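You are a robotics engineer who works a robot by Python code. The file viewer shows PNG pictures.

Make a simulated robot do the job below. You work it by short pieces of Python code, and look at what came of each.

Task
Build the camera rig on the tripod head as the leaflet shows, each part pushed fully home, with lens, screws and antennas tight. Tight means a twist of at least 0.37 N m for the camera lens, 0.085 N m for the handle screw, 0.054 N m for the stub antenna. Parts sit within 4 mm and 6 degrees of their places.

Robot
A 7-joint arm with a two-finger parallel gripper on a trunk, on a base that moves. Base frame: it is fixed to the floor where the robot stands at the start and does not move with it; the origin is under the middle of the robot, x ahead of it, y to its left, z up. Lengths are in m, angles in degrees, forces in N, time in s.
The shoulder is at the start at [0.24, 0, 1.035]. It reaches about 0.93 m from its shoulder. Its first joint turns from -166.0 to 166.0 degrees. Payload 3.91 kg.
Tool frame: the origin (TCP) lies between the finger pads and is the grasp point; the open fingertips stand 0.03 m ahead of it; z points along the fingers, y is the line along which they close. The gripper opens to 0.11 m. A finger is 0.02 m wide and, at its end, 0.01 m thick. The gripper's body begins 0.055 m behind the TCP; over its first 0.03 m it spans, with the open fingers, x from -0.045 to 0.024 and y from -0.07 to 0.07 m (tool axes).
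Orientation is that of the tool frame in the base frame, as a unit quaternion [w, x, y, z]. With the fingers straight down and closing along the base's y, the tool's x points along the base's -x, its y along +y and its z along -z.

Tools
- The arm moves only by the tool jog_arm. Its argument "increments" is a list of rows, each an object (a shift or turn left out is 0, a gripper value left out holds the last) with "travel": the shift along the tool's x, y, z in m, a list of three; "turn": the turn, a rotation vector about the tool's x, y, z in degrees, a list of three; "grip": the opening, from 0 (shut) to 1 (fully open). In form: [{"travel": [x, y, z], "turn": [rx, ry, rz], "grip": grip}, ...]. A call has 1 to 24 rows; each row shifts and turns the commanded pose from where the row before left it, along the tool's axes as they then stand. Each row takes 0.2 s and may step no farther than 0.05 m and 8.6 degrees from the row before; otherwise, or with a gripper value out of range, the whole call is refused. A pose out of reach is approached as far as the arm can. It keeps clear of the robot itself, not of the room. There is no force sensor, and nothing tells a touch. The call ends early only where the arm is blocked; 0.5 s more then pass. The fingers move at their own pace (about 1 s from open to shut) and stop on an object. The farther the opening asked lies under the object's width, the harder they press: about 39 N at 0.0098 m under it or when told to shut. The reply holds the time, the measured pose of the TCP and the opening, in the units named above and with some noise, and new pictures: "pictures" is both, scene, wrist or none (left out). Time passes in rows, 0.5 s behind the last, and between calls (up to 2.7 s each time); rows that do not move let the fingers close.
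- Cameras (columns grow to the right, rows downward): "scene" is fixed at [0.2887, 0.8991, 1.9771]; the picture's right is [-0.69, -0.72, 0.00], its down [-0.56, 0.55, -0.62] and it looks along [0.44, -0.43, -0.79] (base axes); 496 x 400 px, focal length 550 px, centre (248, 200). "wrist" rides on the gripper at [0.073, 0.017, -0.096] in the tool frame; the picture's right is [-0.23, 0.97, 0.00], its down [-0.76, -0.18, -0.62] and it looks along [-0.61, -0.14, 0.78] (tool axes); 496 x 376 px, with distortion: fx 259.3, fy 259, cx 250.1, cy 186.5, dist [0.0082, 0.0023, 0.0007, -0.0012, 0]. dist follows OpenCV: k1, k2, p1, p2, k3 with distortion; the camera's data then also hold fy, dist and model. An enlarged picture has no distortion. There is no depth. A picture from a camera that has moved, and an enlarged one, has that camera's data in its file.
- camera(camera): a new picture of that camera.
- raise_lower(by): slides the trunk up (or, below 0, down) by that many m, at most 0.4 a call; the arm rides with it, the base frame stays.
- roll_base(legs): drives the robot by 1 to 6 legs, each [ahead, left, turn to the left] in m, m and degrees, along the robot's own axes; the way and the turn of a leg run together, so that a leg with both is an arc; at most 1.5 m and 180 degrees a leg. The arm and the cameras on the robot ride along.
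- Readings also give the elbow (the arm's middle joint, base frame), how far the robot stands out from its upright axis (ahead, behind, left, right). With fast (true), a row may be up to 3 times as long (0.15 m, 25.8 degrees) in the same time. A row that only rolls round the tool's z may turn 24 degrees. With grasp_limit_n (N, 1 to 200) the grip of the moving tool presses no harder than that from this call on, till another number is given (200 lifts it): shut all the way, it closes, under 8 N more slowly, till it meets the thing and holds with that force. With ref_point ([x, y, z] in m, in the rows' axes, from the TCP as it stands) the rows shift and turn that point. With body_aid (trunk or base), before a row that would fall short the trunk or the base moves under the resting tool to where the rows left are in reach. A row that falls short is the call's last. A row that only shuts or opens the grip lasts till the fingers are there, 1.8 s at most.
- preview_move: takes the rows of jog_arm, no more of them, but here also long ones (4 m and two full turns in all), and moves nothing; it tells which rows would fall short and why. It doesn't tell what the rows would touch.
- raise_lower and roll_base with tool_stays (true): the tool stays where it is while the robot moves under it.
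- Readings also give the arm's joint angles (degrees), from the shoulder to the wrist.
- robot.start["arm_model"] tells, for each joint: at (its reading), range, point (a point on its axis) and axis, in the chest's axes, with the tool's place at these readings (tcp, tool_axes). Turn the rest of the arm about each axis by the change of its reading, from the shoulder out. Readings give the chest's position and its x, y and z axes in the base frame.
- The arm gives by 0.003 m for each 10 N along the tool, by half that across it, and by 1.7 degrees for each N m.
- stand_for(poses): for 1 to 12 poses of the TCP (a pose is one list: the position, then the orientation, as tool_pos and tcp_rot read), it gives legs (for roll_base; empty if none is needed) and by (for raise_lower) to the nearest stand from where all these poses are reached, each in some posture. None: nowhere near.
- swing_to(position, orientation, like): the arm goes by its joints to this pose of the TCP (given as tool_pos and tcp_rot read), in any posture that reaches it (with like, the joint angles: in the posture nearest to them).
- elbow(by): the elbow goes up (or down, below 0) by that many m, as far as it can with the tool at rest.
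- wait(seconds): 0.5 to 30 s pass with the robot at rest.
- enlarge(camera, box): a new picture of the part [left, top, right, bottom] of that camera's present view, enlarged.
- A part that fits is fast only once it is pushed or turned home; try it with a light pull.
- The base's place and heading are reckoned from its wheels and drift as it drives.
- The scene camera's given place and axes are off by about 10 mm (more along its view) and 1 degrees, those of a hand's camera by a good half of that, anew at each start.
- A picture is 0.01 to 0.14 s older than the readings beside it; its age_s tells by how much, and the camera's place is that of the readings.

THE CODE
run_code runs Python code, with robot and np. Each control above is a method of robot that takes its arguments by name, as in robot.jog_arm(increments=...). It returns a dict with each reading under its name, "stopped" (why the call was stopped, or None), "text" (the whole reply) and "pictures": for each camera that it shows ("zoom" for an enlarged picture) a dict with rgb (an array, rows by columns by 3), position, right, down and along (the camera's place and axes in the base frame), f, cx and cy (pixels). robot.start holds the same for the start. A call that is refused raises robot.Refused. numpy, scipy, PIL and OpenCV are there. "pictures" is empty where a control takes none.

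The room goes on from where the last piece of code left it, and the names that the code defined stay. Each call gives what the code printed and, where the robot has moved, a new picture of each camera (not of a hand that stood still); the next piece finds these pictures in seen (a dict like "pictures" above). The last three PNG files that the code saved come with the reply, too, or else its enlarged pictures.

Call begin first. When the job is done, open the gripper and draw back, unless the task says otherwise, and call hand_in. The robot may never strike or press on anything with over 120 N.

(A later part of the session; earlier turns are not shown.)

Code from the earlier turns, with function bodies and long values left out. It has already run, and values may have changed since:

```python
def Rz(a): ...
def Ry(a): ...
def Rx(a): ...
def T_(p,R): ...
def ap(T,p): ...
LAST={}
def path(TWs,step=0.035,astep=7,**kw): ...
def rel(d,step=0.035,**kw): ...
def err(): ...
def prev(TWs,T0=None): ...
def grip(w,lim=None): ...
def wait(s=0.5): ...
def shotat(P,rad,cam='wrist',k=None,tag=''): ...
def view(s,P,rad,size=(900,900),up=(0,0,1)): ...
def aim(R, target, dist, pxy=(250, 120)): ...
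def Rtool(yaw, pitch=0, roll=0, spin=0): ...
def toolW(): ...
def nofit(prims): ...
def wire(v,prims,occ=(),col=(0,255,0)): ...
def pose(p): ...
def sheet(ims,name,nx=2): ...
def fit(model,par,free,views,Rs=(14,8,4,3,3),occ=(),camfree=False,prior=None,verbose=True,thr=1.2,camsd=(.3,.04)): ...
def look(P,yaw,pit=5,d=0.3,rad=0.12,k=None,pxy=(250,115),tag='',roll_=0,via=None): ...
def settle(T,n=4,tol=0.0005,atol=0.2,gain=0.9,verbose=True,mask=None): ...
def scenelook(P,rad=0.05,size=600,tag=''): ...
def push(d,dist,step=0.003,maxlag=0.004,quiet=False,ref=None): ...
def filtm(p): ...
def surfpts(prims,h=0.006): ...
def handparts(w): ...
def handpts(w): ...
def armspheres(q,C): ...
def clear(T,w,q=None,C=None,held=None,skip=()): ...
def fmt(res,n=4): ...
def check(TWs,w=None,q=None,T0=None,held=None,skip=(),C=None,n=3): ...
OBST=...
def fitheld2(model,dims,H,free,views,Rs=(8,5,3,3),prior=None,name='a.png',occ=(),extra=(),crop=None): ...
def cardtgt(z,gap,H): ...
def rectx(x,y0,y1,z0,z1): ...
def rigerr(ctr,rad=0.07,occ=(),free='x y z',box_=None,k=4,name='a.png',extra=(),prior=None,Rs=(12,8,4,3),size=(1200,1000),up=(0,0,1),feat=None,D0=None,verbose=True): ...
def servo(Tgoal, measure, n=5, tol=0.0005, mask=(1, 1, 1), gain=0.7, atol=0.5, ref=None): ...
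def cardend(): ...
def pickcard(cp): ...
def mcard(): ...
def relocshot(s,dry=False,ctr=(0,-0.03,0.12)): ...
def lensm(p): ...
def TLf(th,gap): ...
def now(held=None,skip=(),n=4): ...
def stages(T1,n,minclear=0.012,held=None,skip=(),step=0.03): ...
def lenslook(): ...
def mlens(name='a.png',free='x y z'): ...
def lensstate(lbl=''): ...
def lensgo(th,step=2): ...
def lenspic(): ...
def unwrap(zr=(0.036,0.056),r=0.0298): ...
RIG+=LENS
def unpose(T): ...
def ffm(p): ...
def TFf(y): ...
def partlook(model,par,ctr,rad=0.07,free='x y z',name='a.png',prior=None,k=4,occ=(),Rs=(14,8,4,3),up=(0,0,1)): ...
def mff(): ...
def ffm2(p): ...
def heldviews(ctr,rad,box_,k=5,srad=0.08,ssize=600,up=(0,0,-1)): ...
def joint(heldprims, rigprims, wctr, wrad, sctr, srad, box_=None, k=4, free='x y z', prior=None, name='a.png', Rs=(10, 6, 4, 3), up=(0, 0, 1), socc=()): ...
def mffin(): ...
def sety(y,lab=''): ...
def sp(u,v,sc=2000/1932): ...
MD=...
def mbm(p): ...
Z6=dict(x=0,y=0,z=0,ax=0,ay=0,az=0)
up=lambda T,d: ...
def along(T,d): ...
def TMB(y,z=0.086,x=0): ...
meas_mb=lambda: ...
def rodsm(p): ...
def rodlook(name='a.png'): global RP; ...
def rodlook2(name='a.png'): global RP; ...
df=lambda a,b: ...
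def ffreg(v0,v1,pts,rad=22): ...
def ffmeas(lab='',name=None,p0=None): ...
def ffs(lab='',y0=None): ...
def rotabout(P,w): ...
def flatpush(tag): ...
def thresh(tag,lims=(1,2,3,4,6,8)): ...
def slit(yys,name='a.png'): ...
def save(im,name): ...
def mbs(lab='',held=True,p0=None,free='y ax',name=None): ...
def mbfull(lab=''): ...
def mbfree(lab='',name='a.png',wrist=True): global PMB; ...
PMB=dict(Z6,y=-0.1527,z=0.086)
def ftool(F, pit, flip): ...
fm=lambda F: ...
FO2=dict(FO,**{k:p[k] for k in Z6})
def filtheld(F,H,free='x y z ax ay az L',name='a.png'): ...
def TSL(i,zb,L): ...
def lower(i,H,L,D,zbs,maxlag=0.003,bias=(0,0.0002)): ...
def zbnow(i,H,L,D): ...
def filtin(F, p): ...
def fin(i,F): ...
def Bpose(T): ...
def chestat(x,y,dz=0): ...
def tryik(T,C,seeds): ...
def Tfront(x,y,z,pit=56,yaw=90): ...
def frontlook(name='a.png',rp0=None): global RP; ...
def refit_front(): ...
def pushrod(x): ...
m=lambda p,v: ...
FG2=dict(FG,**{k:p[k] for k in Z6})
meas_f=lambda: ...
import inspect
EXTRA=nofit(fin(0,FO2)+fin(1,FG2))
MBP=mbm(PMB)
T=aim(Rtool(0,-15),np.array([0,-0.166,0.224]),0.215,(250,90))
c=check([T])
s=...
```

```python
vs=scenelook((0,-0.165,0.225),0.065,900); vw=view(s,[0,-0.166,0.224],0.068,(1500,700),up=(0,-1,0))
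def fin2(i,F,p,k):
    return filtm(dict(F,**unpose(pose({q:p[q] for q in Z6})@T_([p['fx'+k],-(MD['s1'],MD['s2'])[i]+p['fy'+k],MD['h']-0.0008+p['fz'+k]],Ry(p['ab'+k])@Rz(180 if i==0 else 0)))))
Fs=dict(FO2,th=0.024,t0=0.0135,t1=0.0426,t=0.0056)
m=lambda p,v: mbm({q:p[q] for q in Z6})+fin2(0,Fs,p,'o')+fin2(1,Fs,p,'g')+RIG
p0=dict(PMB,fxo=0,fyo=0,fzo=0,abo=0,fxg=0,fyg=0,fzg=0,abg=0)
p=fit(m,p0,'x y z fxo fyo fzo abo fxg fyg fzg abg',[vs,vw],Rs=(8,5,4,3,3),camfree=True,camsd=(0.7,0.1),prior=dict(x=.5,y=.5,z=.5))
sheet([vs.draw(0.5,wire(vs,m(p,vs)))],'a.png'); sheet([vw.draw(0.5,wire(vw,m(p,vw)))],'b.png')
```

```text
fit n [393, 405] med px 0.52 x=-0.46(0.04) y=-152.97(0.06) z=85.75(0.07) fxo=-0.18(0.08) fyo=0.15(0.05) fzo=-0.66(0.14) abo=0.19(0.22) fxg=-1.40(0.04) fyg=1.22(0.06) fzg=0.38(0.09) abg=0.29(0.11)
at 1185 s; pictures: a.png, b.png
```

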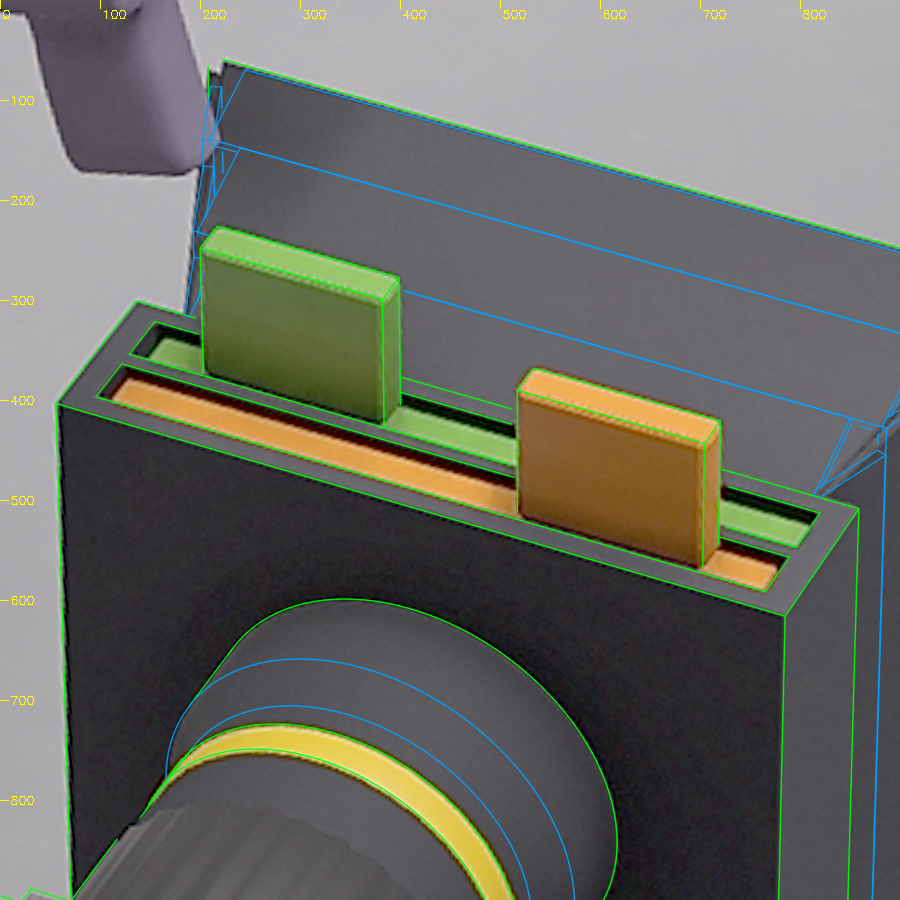

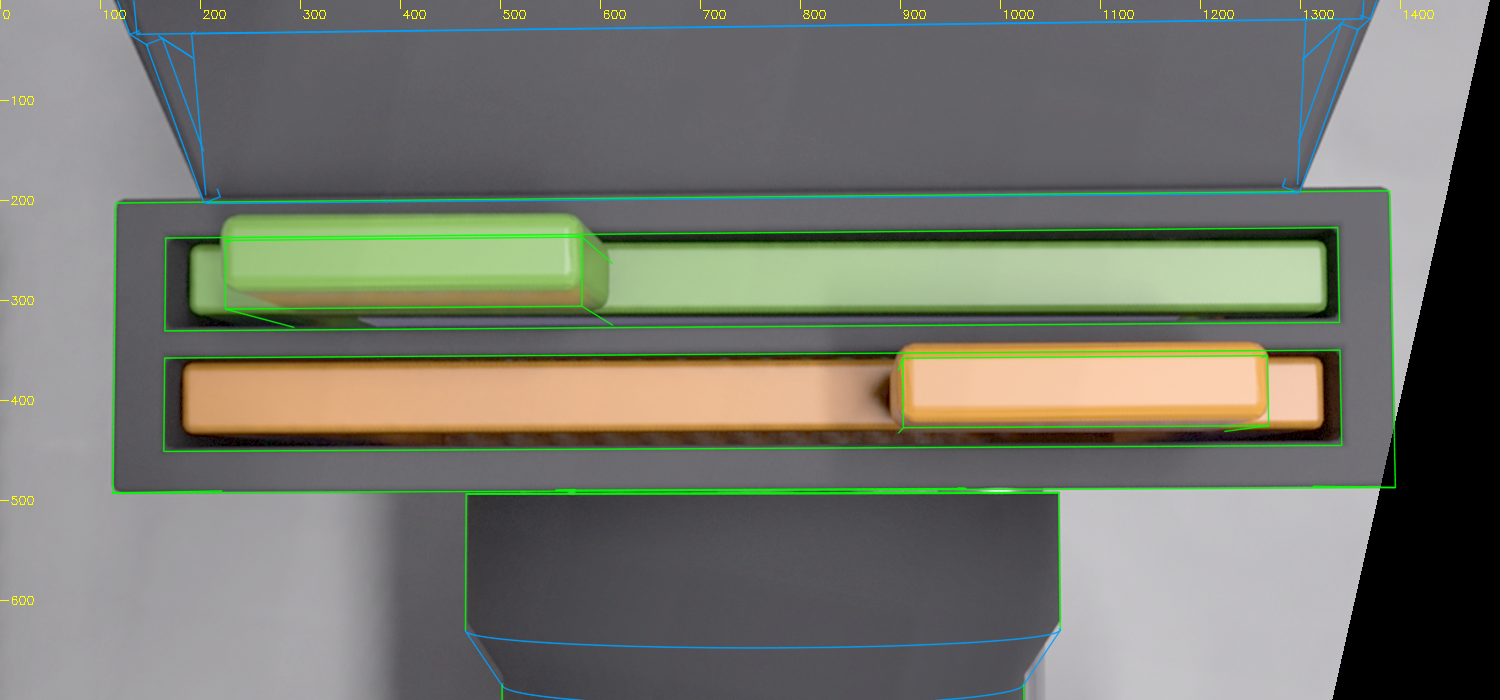

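```python
TG=T_([0.0302,-0.1716,0.2625],Rtool(0,-6))
grip(0.016)
check([up(TG,0.03),TG],0.016)
path([up(TG,0.03)]); path([up(TG,0.004)],0.01); settle(up(TG,0.002)); print(toolW()[:3,3], err())
s=shotat(np.array([0.025,-0.172,0.24]),0.04,k=6); v=view(s,[0.025,-0.172,0.24],0.035,(900,900)); sheet([v.draw(0.6)],'a.png')
```

```text
  -> [ 0.03  -0.172  0.292] [54, 104, -87, 95, 109, -96, 42] margin 14 | fingers-matte 16; fingers-lens 60; arm-matte 135
  -> [ 0.03  -0.172  0.262] [54, 102, -89, 96, 106, -94, 43] margin 20 | fingers-matte 5; fingers-lens 31; body-matte 70
settled 4 [ 0.35 -0.12 -0.23] [ 0.16  0.12 -0.03]
[ 0.0299 -0.1715  0.2647] (array([ 0.5429, -0.0982, -1.2977]), array([-0.3965, -0.0032, -0.1907]))
at 1192 s; pictures: scene, wrist, a.png
```

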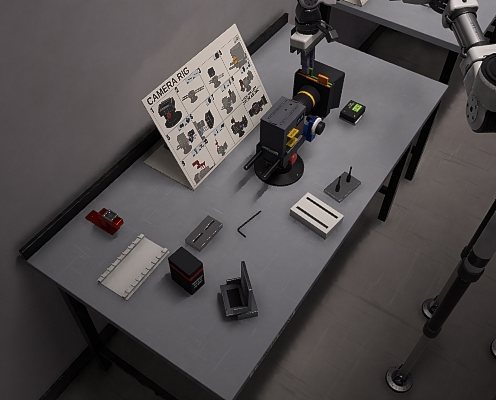

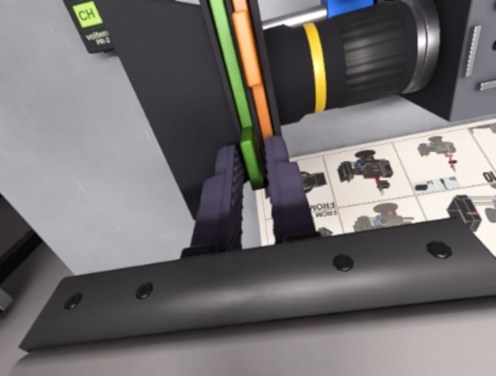

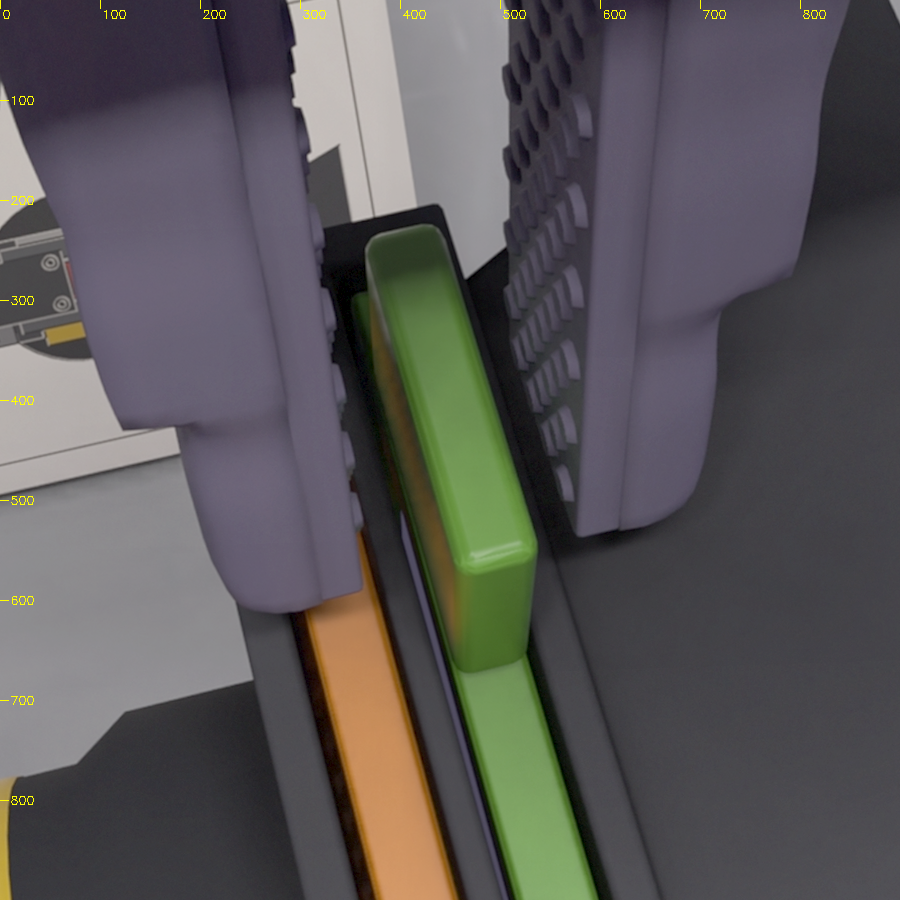

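```python
SV_=lambda: scenelook((0,-0.165,0.225),0.06,640)
va=SV_()
grip(0.0,2); wait(0.8); print(LAST['gripper_width'],toolW()[:3,3],err())
vb=SV_()
rel([0,0,0.0035],0.002); print(LAST['gripper_width'],toolW()[:3,3],err())
vc=SV_()
sheet([va.draw(0.5),vb.draw(0.5),vc.draw(0.5)],'a.png')
```

```text
0.0062 [ 0.0303 -0.1711  0.265 ] (array([ 0.9524,  0.2528, -1.0025]), array([-0.0191,  0.3145, -0.2005]))
0.0062 [ 0.0292 -0.173   0.2679] (array([-0.0713, -1.6108, -1.623 ]), array([ 0.0068,  0.3135, -0.1925]))
at 1195 s; pictures: scene, wrist, a.png
```

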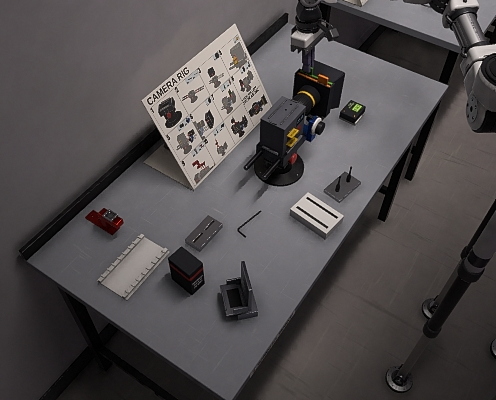

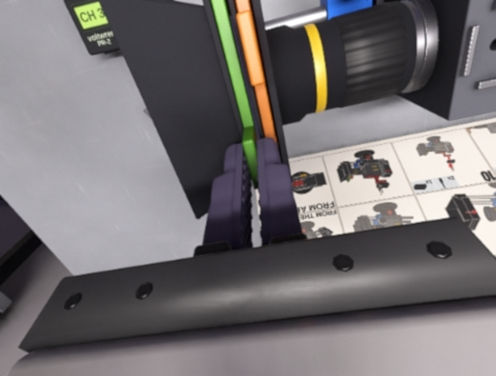

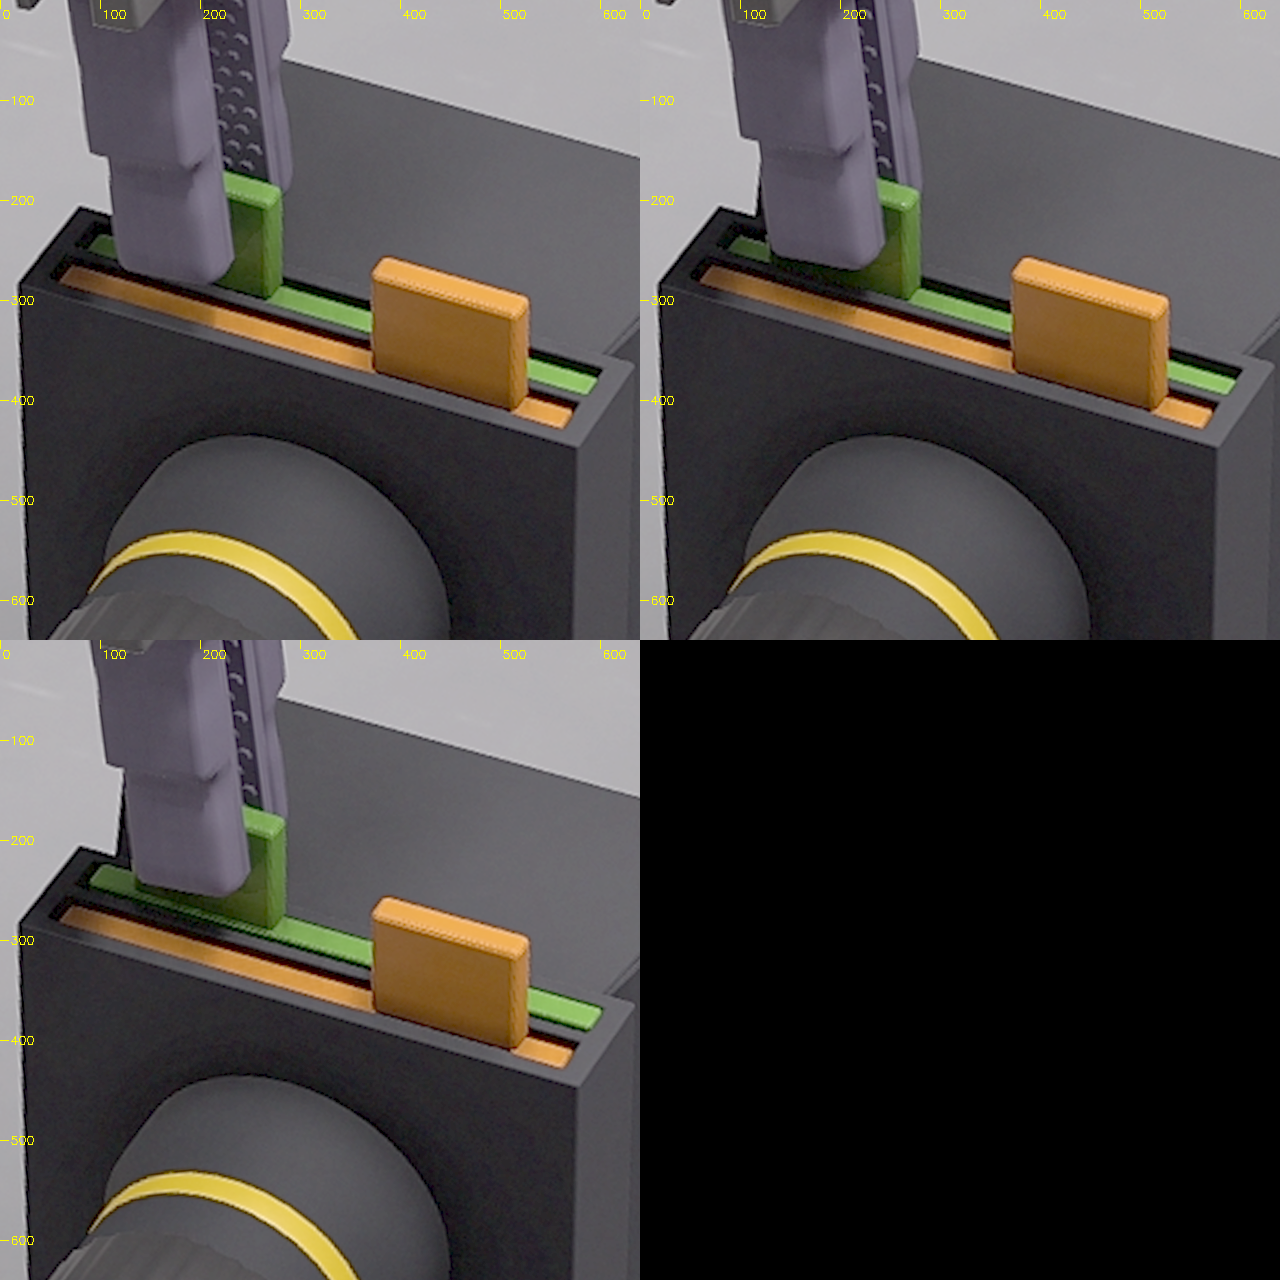

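```python
for i in range(3): rel([0,0,-0.0022],0.002); print(LAST['gripper_width'],(toolW()[:3,3]*1e3).round(1),err()[0].round(1))
wait(0.5); vd=SV_()
for i in range(2): rel([0,0,0.002],0.002); print(LAST['gripper_width'],(toolW()[:3,3]*1e3).round(1),err()[0].round(1))
ve=SV_()
sheet([vd.draw(0.5),ve.draw(0.5)],'a.png')
```

```text
0.0061 [  29.8 -172.4  265.7] [ 0.5 -1.  -1.7]
0.0063 [  30.  -172.4  262.7] [ 0.7 -1.1 -2.4]
0.0063 [  29.4 -171.9  262.1] [ 0.  -0.5 -0.9]
0.0063 [  29.1 -171.   264.1] [-0.3  0.4 -0.8]
0.0063 [  29.3 -172.2  265.7] [ 0.  -0.8 -1.2]
at 1199 s; pictures: scene, wrist, a.png
```

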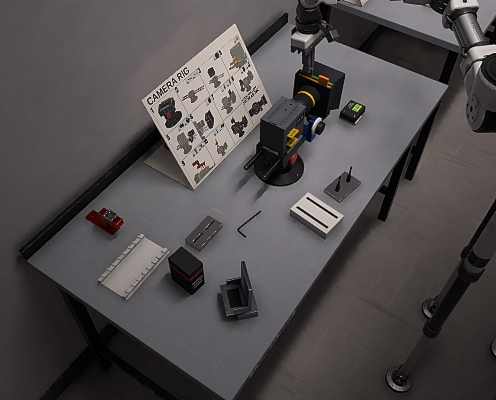

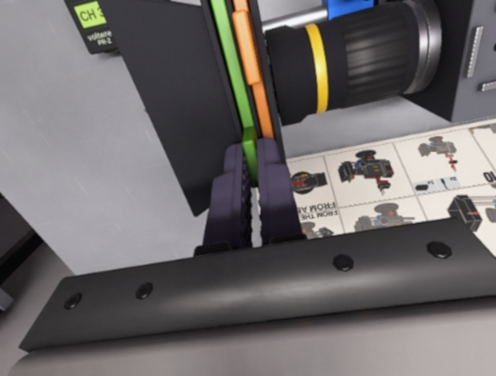

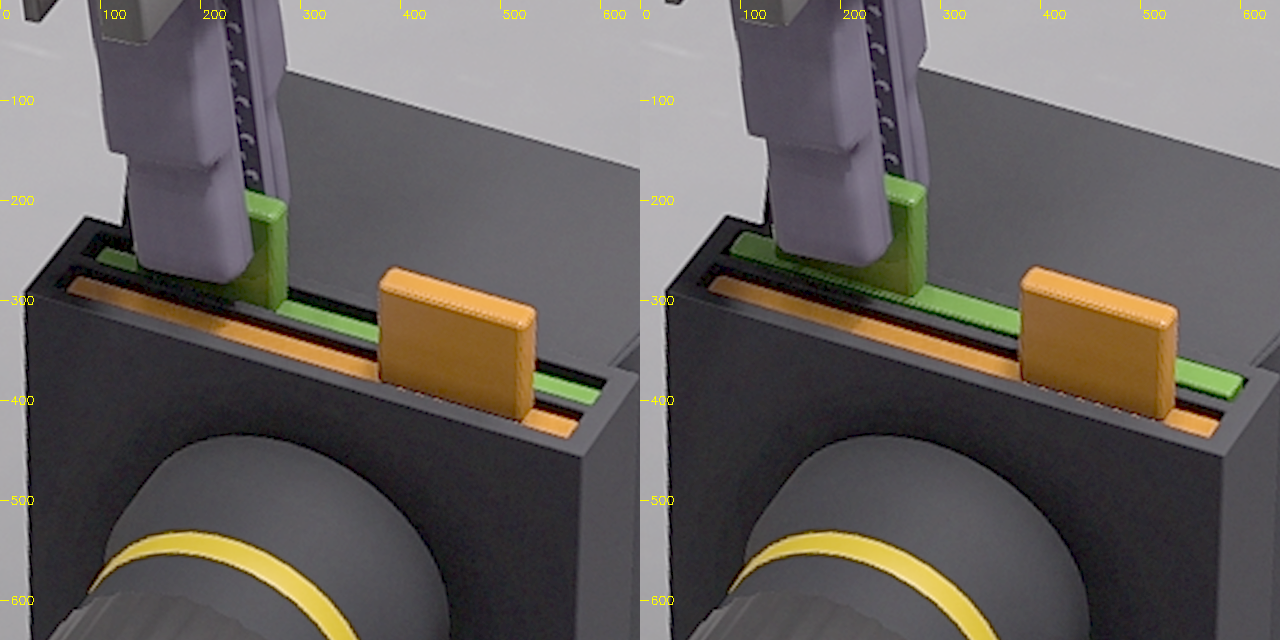

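```python
grip(0.0,15); print(LAST['gripper_width'])
for i in range(8):
    rel([0,0,-0.0013],0.002); e=err()[0]; print(LAST['gripper_width'],(toolW()[:3,3]*1e3).round(1),e.round(1))
    if e[2]>2.3: break
wait(0.5); vd=SV_()
rel([0,0,0.003],0.002); print((toolW()[:3,3]*1e3).round(1),err()[0].round(1))
grip(0.0,2); wait(0.5)
for i in range(2): rel([0,0,0.0015],0.002); print(LAST['gripper_width'],(toolW()[:3,3]*1e3).round(1),err()[0].round(1))
ve=SV_()
sheet([vd.draw(0.5),ve.draw(0.5)],'a.png')
```

```text
0.006
0.006 [  29.2 -173.   263.7] [-0.1 -1.6 -1.9]
0.006 [  29.7 -172.2  263.1] [ 0.4 -0.9 -1.3]
0.006 [  29.8 -172.8  261.6] [ 0.5 -1.4 -1.4]
0.006 [  29.7 -173.   261.3] [ 0.4 -1.6 -0.4]
0.006 [  28.5 -172.7  261.3] [-0.8 -1.4  0.9]
0.006 [  28.4 -172.6  261.2] [-0.9 -1.3  2.1]
0.006 [  28.  -172.6  261. ] [-1.3 -1.2  3.1]
[  28.6 -171.6  260.8] [-0.7 -0.2 -0. ]
0.0061 [  28.9 -172.   261.1] [-0.4 -0.6 -1.2]
0.0061 [  28.4 -172.4  262.7] [-0.9 -1.  -1.1]
at 1206 s; pictures: scene, wrist, a.png
```

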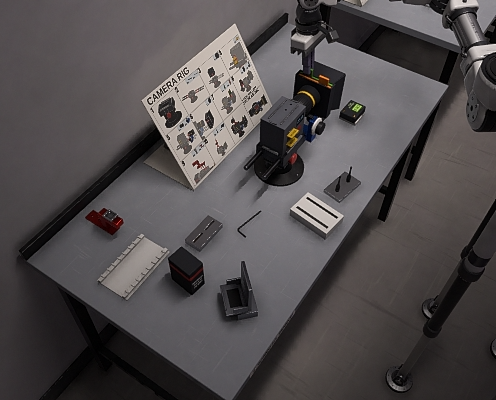

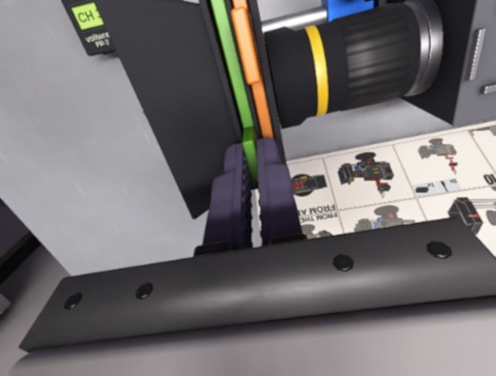

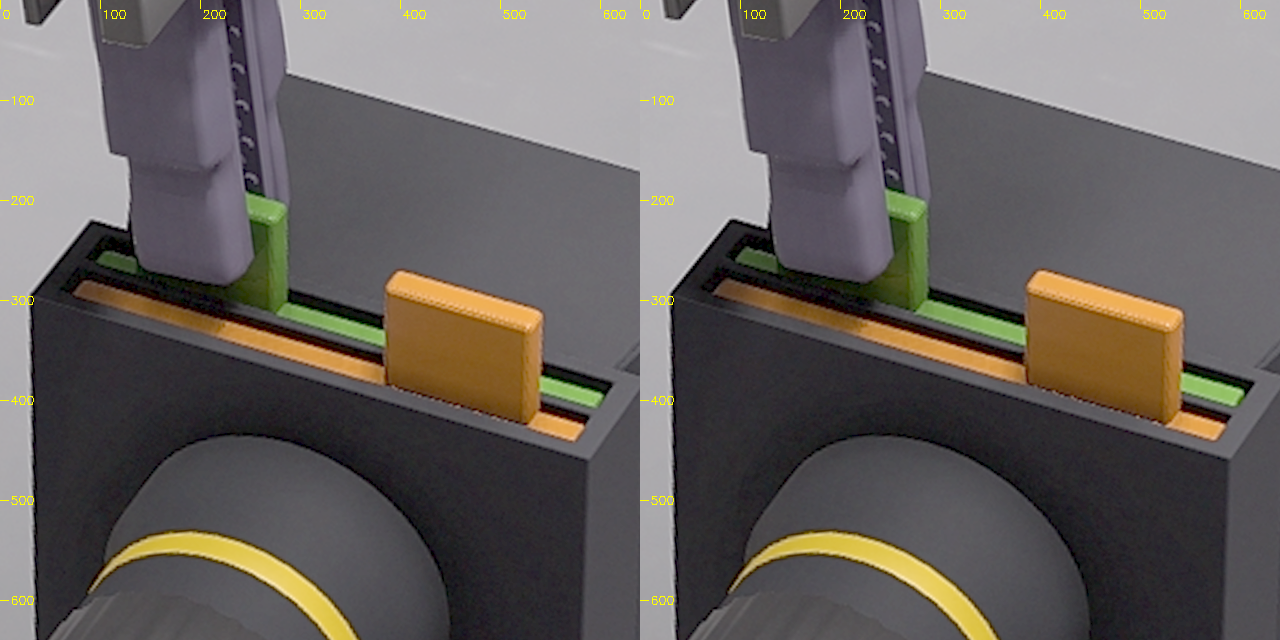

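```python
for i in range(2): rel([0,0,0.0013],0.002); print(LAST['gripper_width'],(toolW()[:3,3]*1e3).round(1),err()[0].round(1))
vf=SV_()
sheet([ve.draw(0.5),vf.draw(0.5)],'a.png')
```

```text
0.0061 [  28.3 -173.1  262.7] [-1.  -1.7 -2.5]
0.0061 [  28.4 -172.5  264.9] [-0.9 -1.1 -1.6]
at 1207 s; pictures: scene, wrist, a.png
```

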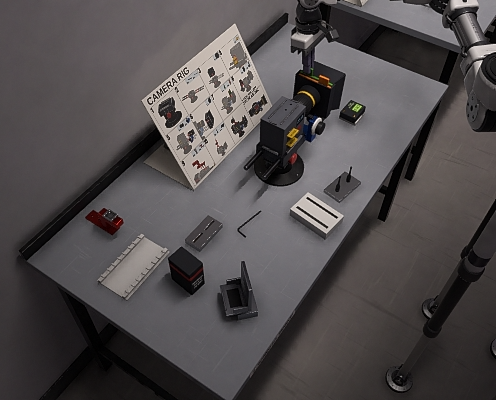

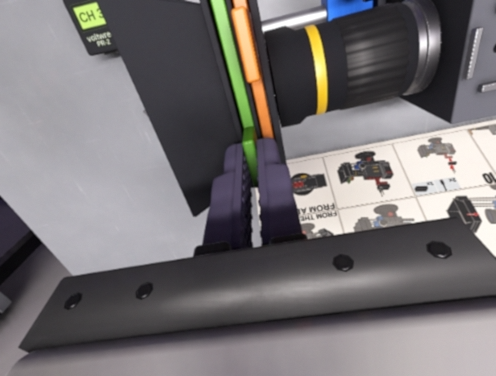

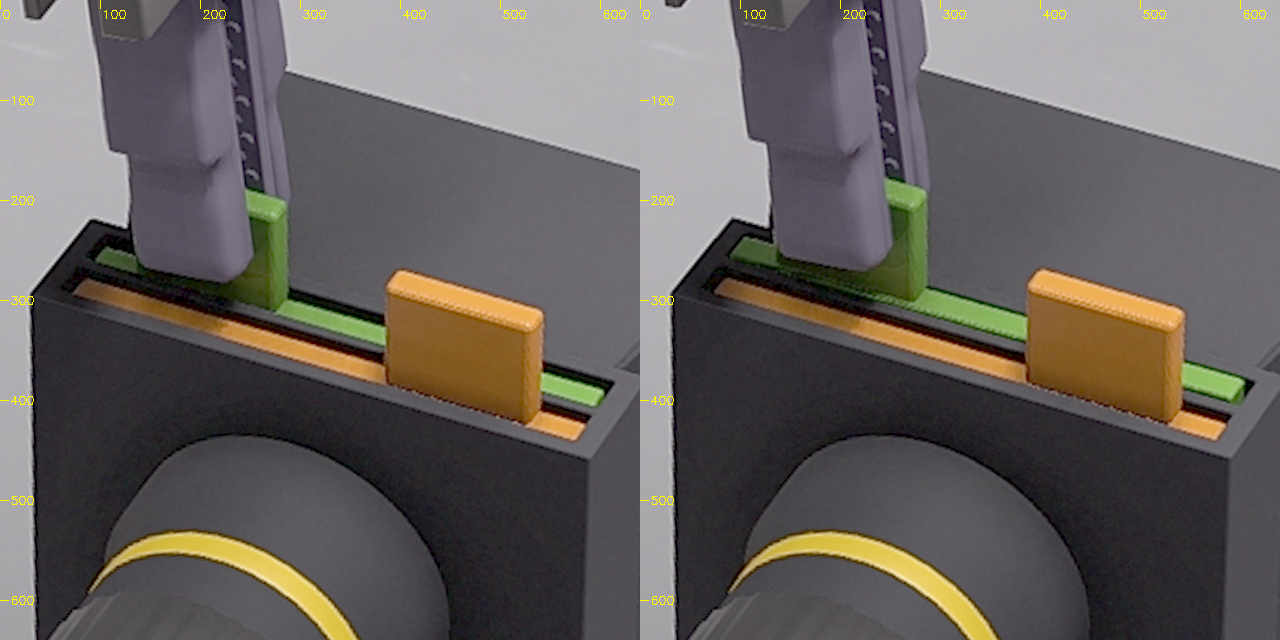

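```python
rel([0,0,-0.0033],0.002); print((toolW()[:3,3]*1e3).round(1))
grip(0.016,200); wait(0.5); rel([0,0,0.012],0.006); rel([0,0,0.022],0.02)
PMB0=dict(PMB)
PMB=dict(PMB,x=-0.0016,y=-0.153,z=0.084,ax=1.0); EXTRA=nofit(fin(0,FO2)+fin(1,FG2))
mbfree(name='a.png'); EXTRA=nofit(fin(0,FO2)+fin(1,FG2))
for i in (0,1): print(ap(pose(PMB),[(-0.028,0.028)[i],-(MD['s1'],MD['s2'])[i],MD['h']+0.015]))
```

```text
[  28.4 -172.1  262.1]
fit n [834, 317] med px 0.47 x=-2.24(0.11) y=-151.15(0.14) z=83.31(0.11) ax=1.46(0.07) ay=-0.10(0.06) az=0.18(0.07) sx=0.12(0.10) sy=-0.03(0.19) sz=-0.46(0.19)
[-0.0305 -0.1631  0.2358]
[ 0.0256 -0.174   0.2357]
at 1211 s; pictures: scene, wrist, a.png
```

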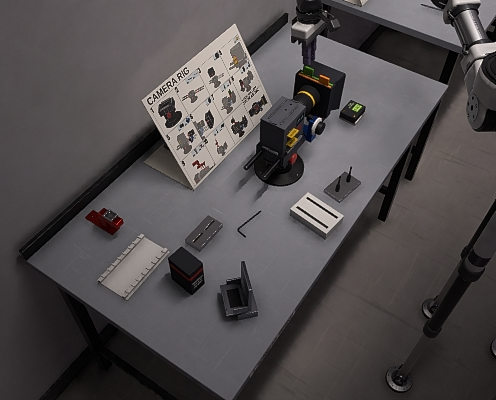

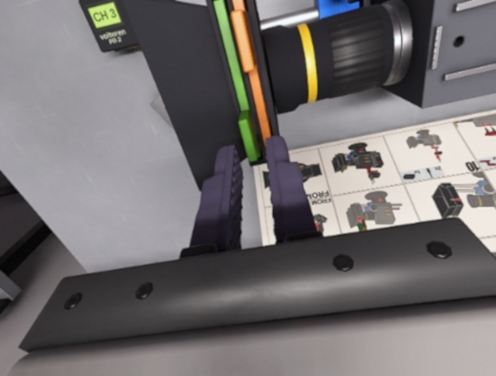

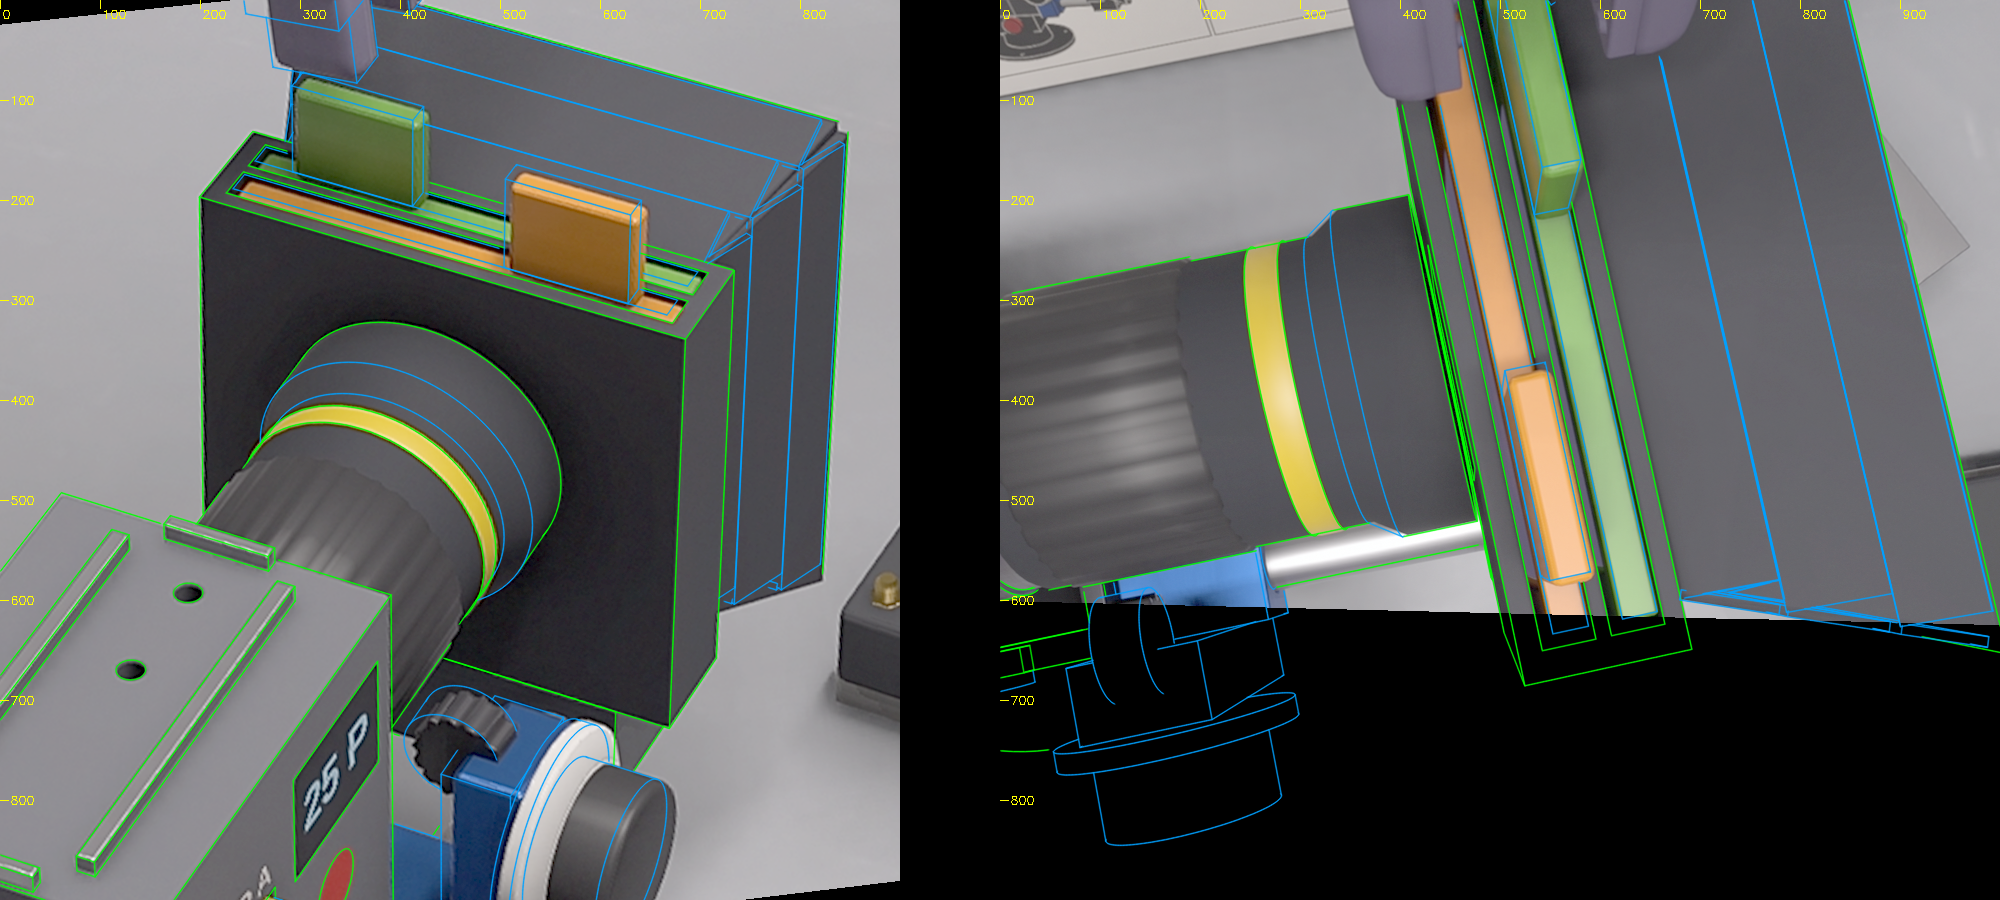

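```python
MBP=mbm(PMB); OBST['matte']=MBP+EXTRA
TG=T_([-0.0275,-0.1630,0.2625],Rx(1.4)@Rtool(0,-6))
c=check([up(TG,0.035),TG],0.016)
path([up(TG,0.035)]); settle(up(TG,0.03),n=2); path([up(TG,0.002)],0.01); settle(TG); print(toolW()[:3,3], err())
s=shotat(np.array([-0.03,-0.163,0.24]),0.04,k=6); v=view(s,[-0.03,-0.163,0.24],0.035,(640,640))
va=SV_(); sheet([v.draw(0.6),va.draw(0.5)],'a.png')
```

```text
-> [-0.028 -0.163  0.298] [61, 104, -84, 107, 111, -95, 48] margin 19 | fingers-matte 23; fingers-lens 62; arm-matte 143
  -> [-0.028 -0.163  0.262] [61, 102, -87, 109, 108, -92, 48] margin 21 | fingers-matte 4; fingers-lens 30; body-matte 72
settled 2 [-0.1   0.68 -0.26] [ 0.21  0.09 -0.19]
settled 4 [ 0.66  0.24 -0.07] [0.19 0.06 0.23]
[-0.0282 -0.1632  0.2626] (array([-0.8506, -1.8591, -0.6483]), array([-0.417 ,  0.1122, -0.0351]))
at 1219 s; pictures: scene, wrist, a.png
```

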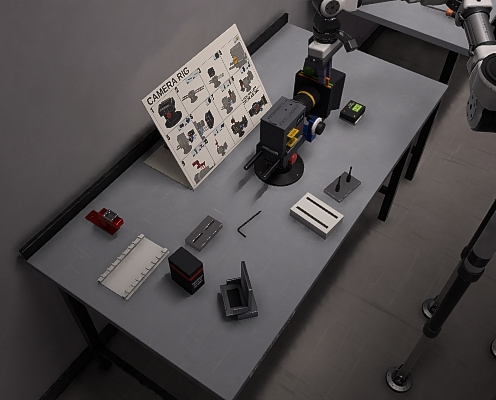

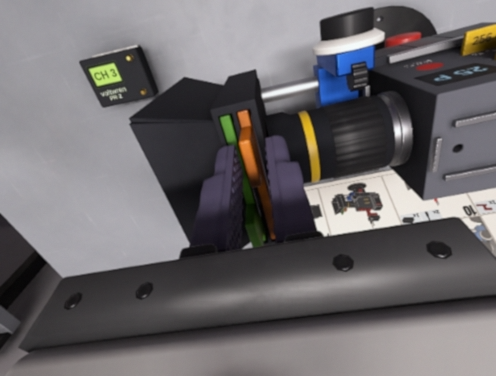

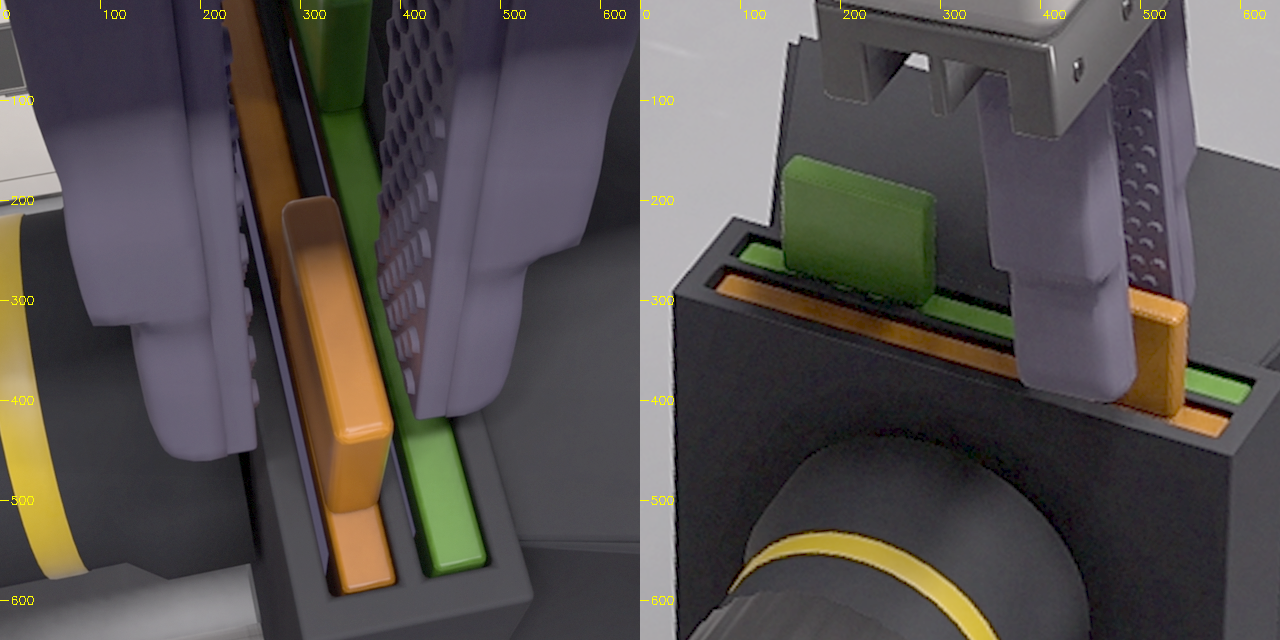

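```python
grip(0.0,2); wait(0.8); print(LAST['gripper_width'],toolW()[:3,3],err())
vb=SV_()
rel([0,0,0.0035],0.002); print(LAST['gripper_width'],toolW()[:3,3],err())
vc=SV_()
sheet([vb.draw(0.5),vc.draw(0.5)],'a.png')
```

```text
0.0057 [-0.0282 -0.1633  0.2626] (array([-0.855 , -1.8831, -0.6484]), array([-0.4166,  0.1121, -0.0246]))
0.0061 [-0.0284 -0.1635  0.2659] (array([-1.0586, -2.1278, -0.8015]), array([-0.4274,  0.2023, -0.0624]))
at 1222 s; pictures: scene, wrist, a.png
```

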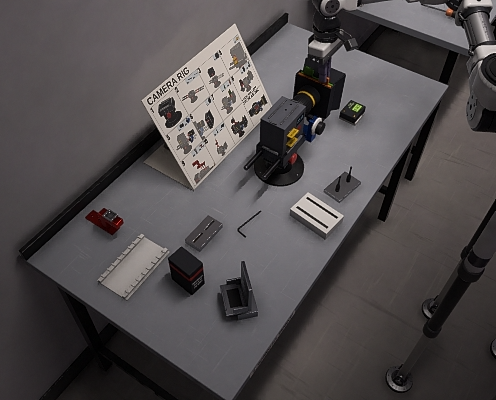

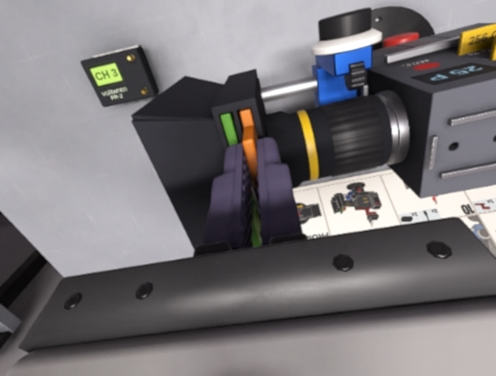

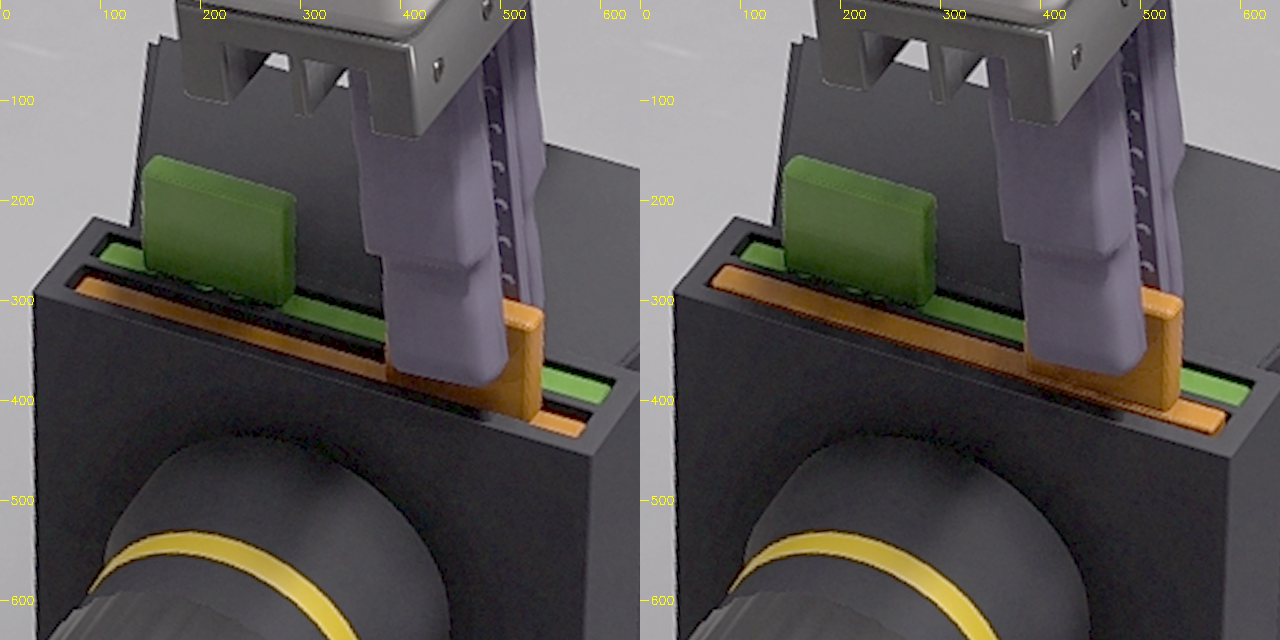

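```python
rel([0,0,-0.0028],0.002); print((toolW()[:3,3]*1e3).round(1))
grip(0.016,200); wait(0.5); rel([0,0,0.012],0.006); rel([0,0,0.03],0.02); grip(0.05)
TTOP=aim(Rtool(0,-15),np.array([-0.002,-0.167,0.222]),0.215,(250,90))
def topf():
    path([TTOP]); s=shotat(np.array([-0.002,-0.167,0.222]),0.075,k=6); return view(s,[-0.002,-0.167,0.222],0.066,(1500,420),up=(0,-1,0))
check([TTOP]); t1=topf(); sheet([t1.draw(0.7)],'a.png')
```

```text
[ -27.8 -162.5  262.6]
  -> [ 0.039 -0.168  0.319] [48, 106, -88, 84, 115, -105, 39] margin 10 | fingers-matte 39; fingers-lens 74; arm-matte 154
at 1228 s; pictures: scene, wrist, a.png
```

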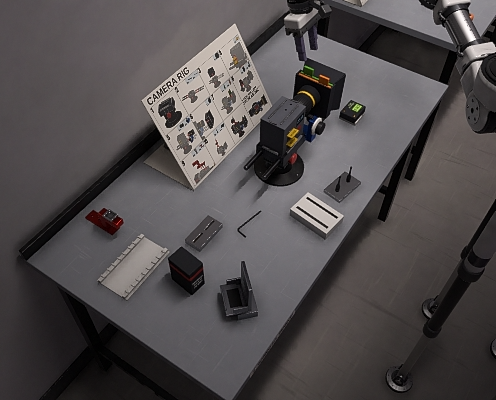

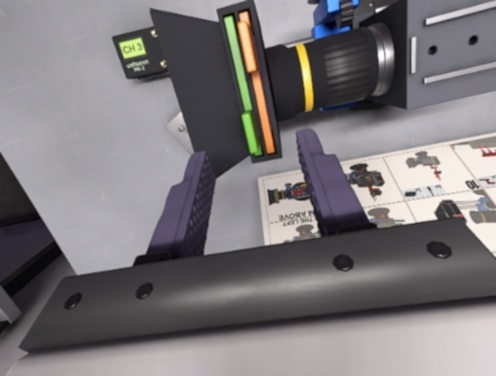

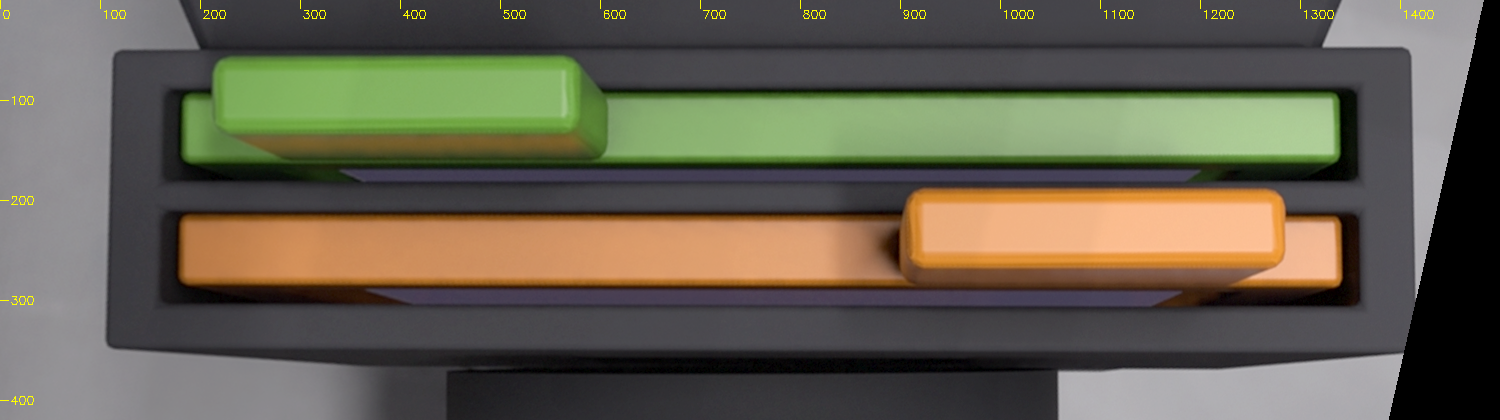

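```python
grip(0.0)
def presstab(i,maxlag=0.0027):
    P=ap(pose(PMB),[(-0.020,0.020)[i],-(MD['s1'],MD['s2'])[i],MD['h']-0.0008+0.024]); R=Rx(1.4)@Rtool(0,-3)
    T=T_(P+np.array([0,0.0003,0.0005])-R[:,2]*0.03,R); print(P)
    path([up(T,0.025)]); path([up(T,0.005)],0.01); settle(up(T,0.004),n=2,tol=0.001)
    push([0,0,-1],0.0105,0.0015,maxlag); wait(0.5)
    rel([0,0,0.008],0.004); rel([0,0,0.02],0.02)
presstab(1); presstab(0)
rel([0,0,0.02],0.02); grip(0.05); t2=topf(); sheet([np.vstack([t1.draw(0.7),t2.draw(0.7)])],'a.png')
```

```text
[ 0.0176 -0.1742  0.2438]
settled 2 [-0.76  0.58 -0.37] [ 0.03  0.13 -0.22]
  cmd 1.5 at [  21.  -175.2  277. ] err [-0.3 -1.9 -2.5] rot [-0.31  0.01  0.07] w 0.0
  cmd 3.0 at [  20.2 -175.3  276.6] err [-1.1 -2.  -1.4] rot [-0.29  0.04  0.01] w 0.0
  cmd 4.5 at [  21.3 -174.9  274.4] err [-0.  -1.6 -2. ] rot [-0.27  0.    0.05] w 0.0
  cmd 6.0 at [  20.8 -175.2  273.9] err [-0.5 -1.9 -1.1] rot [-0.31  0.02  0.08] w 0.0
  cmd 7.5 at [  21.1 -175.   273.9] err [-0.2 -1.8  0.4] rot [-0.29 -0.15 -0.02] w 0.0
  resistance, lag 2.7
[-0.0225 -0.1633  0.244 ]
settled 2 [ 0.8  -0.82  0.21] [ 0.3  -0.31 -0.19]
  cmd 1.5 at [ -20.9 -163.5  275.7] err [-0.2 -1.9 -3.5] rot [-0.3   0.12 -0.01] w 0.0
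  cmd 3.0 at [ -20.4 -162.6  275.2] err [ 0.3 -1.  -2.5] rot [-0.37  0.07 -0.  ] w 0.0
  cmd 4.5 at [ -20.7 -162.7  274.1] err [-0.  -1.1 -2.2] rot [-0.32  0.07  0.01] w 0.0
  cmd 6.0 at [ -21.1 -162.9  274. ] err [-0.4 -1.3 -0.7] rot [-0.34  0.08  0.01] w 0.0
  cmd 7.5 at [ -21.1 -162.9  273.9] err [-0.4 -1.3  0.7] rot [-0.34  0.07  0.01] w 0.0
  resistance, lag 3.1
at 1247 s; pictures: scene, wrist, a.png
```

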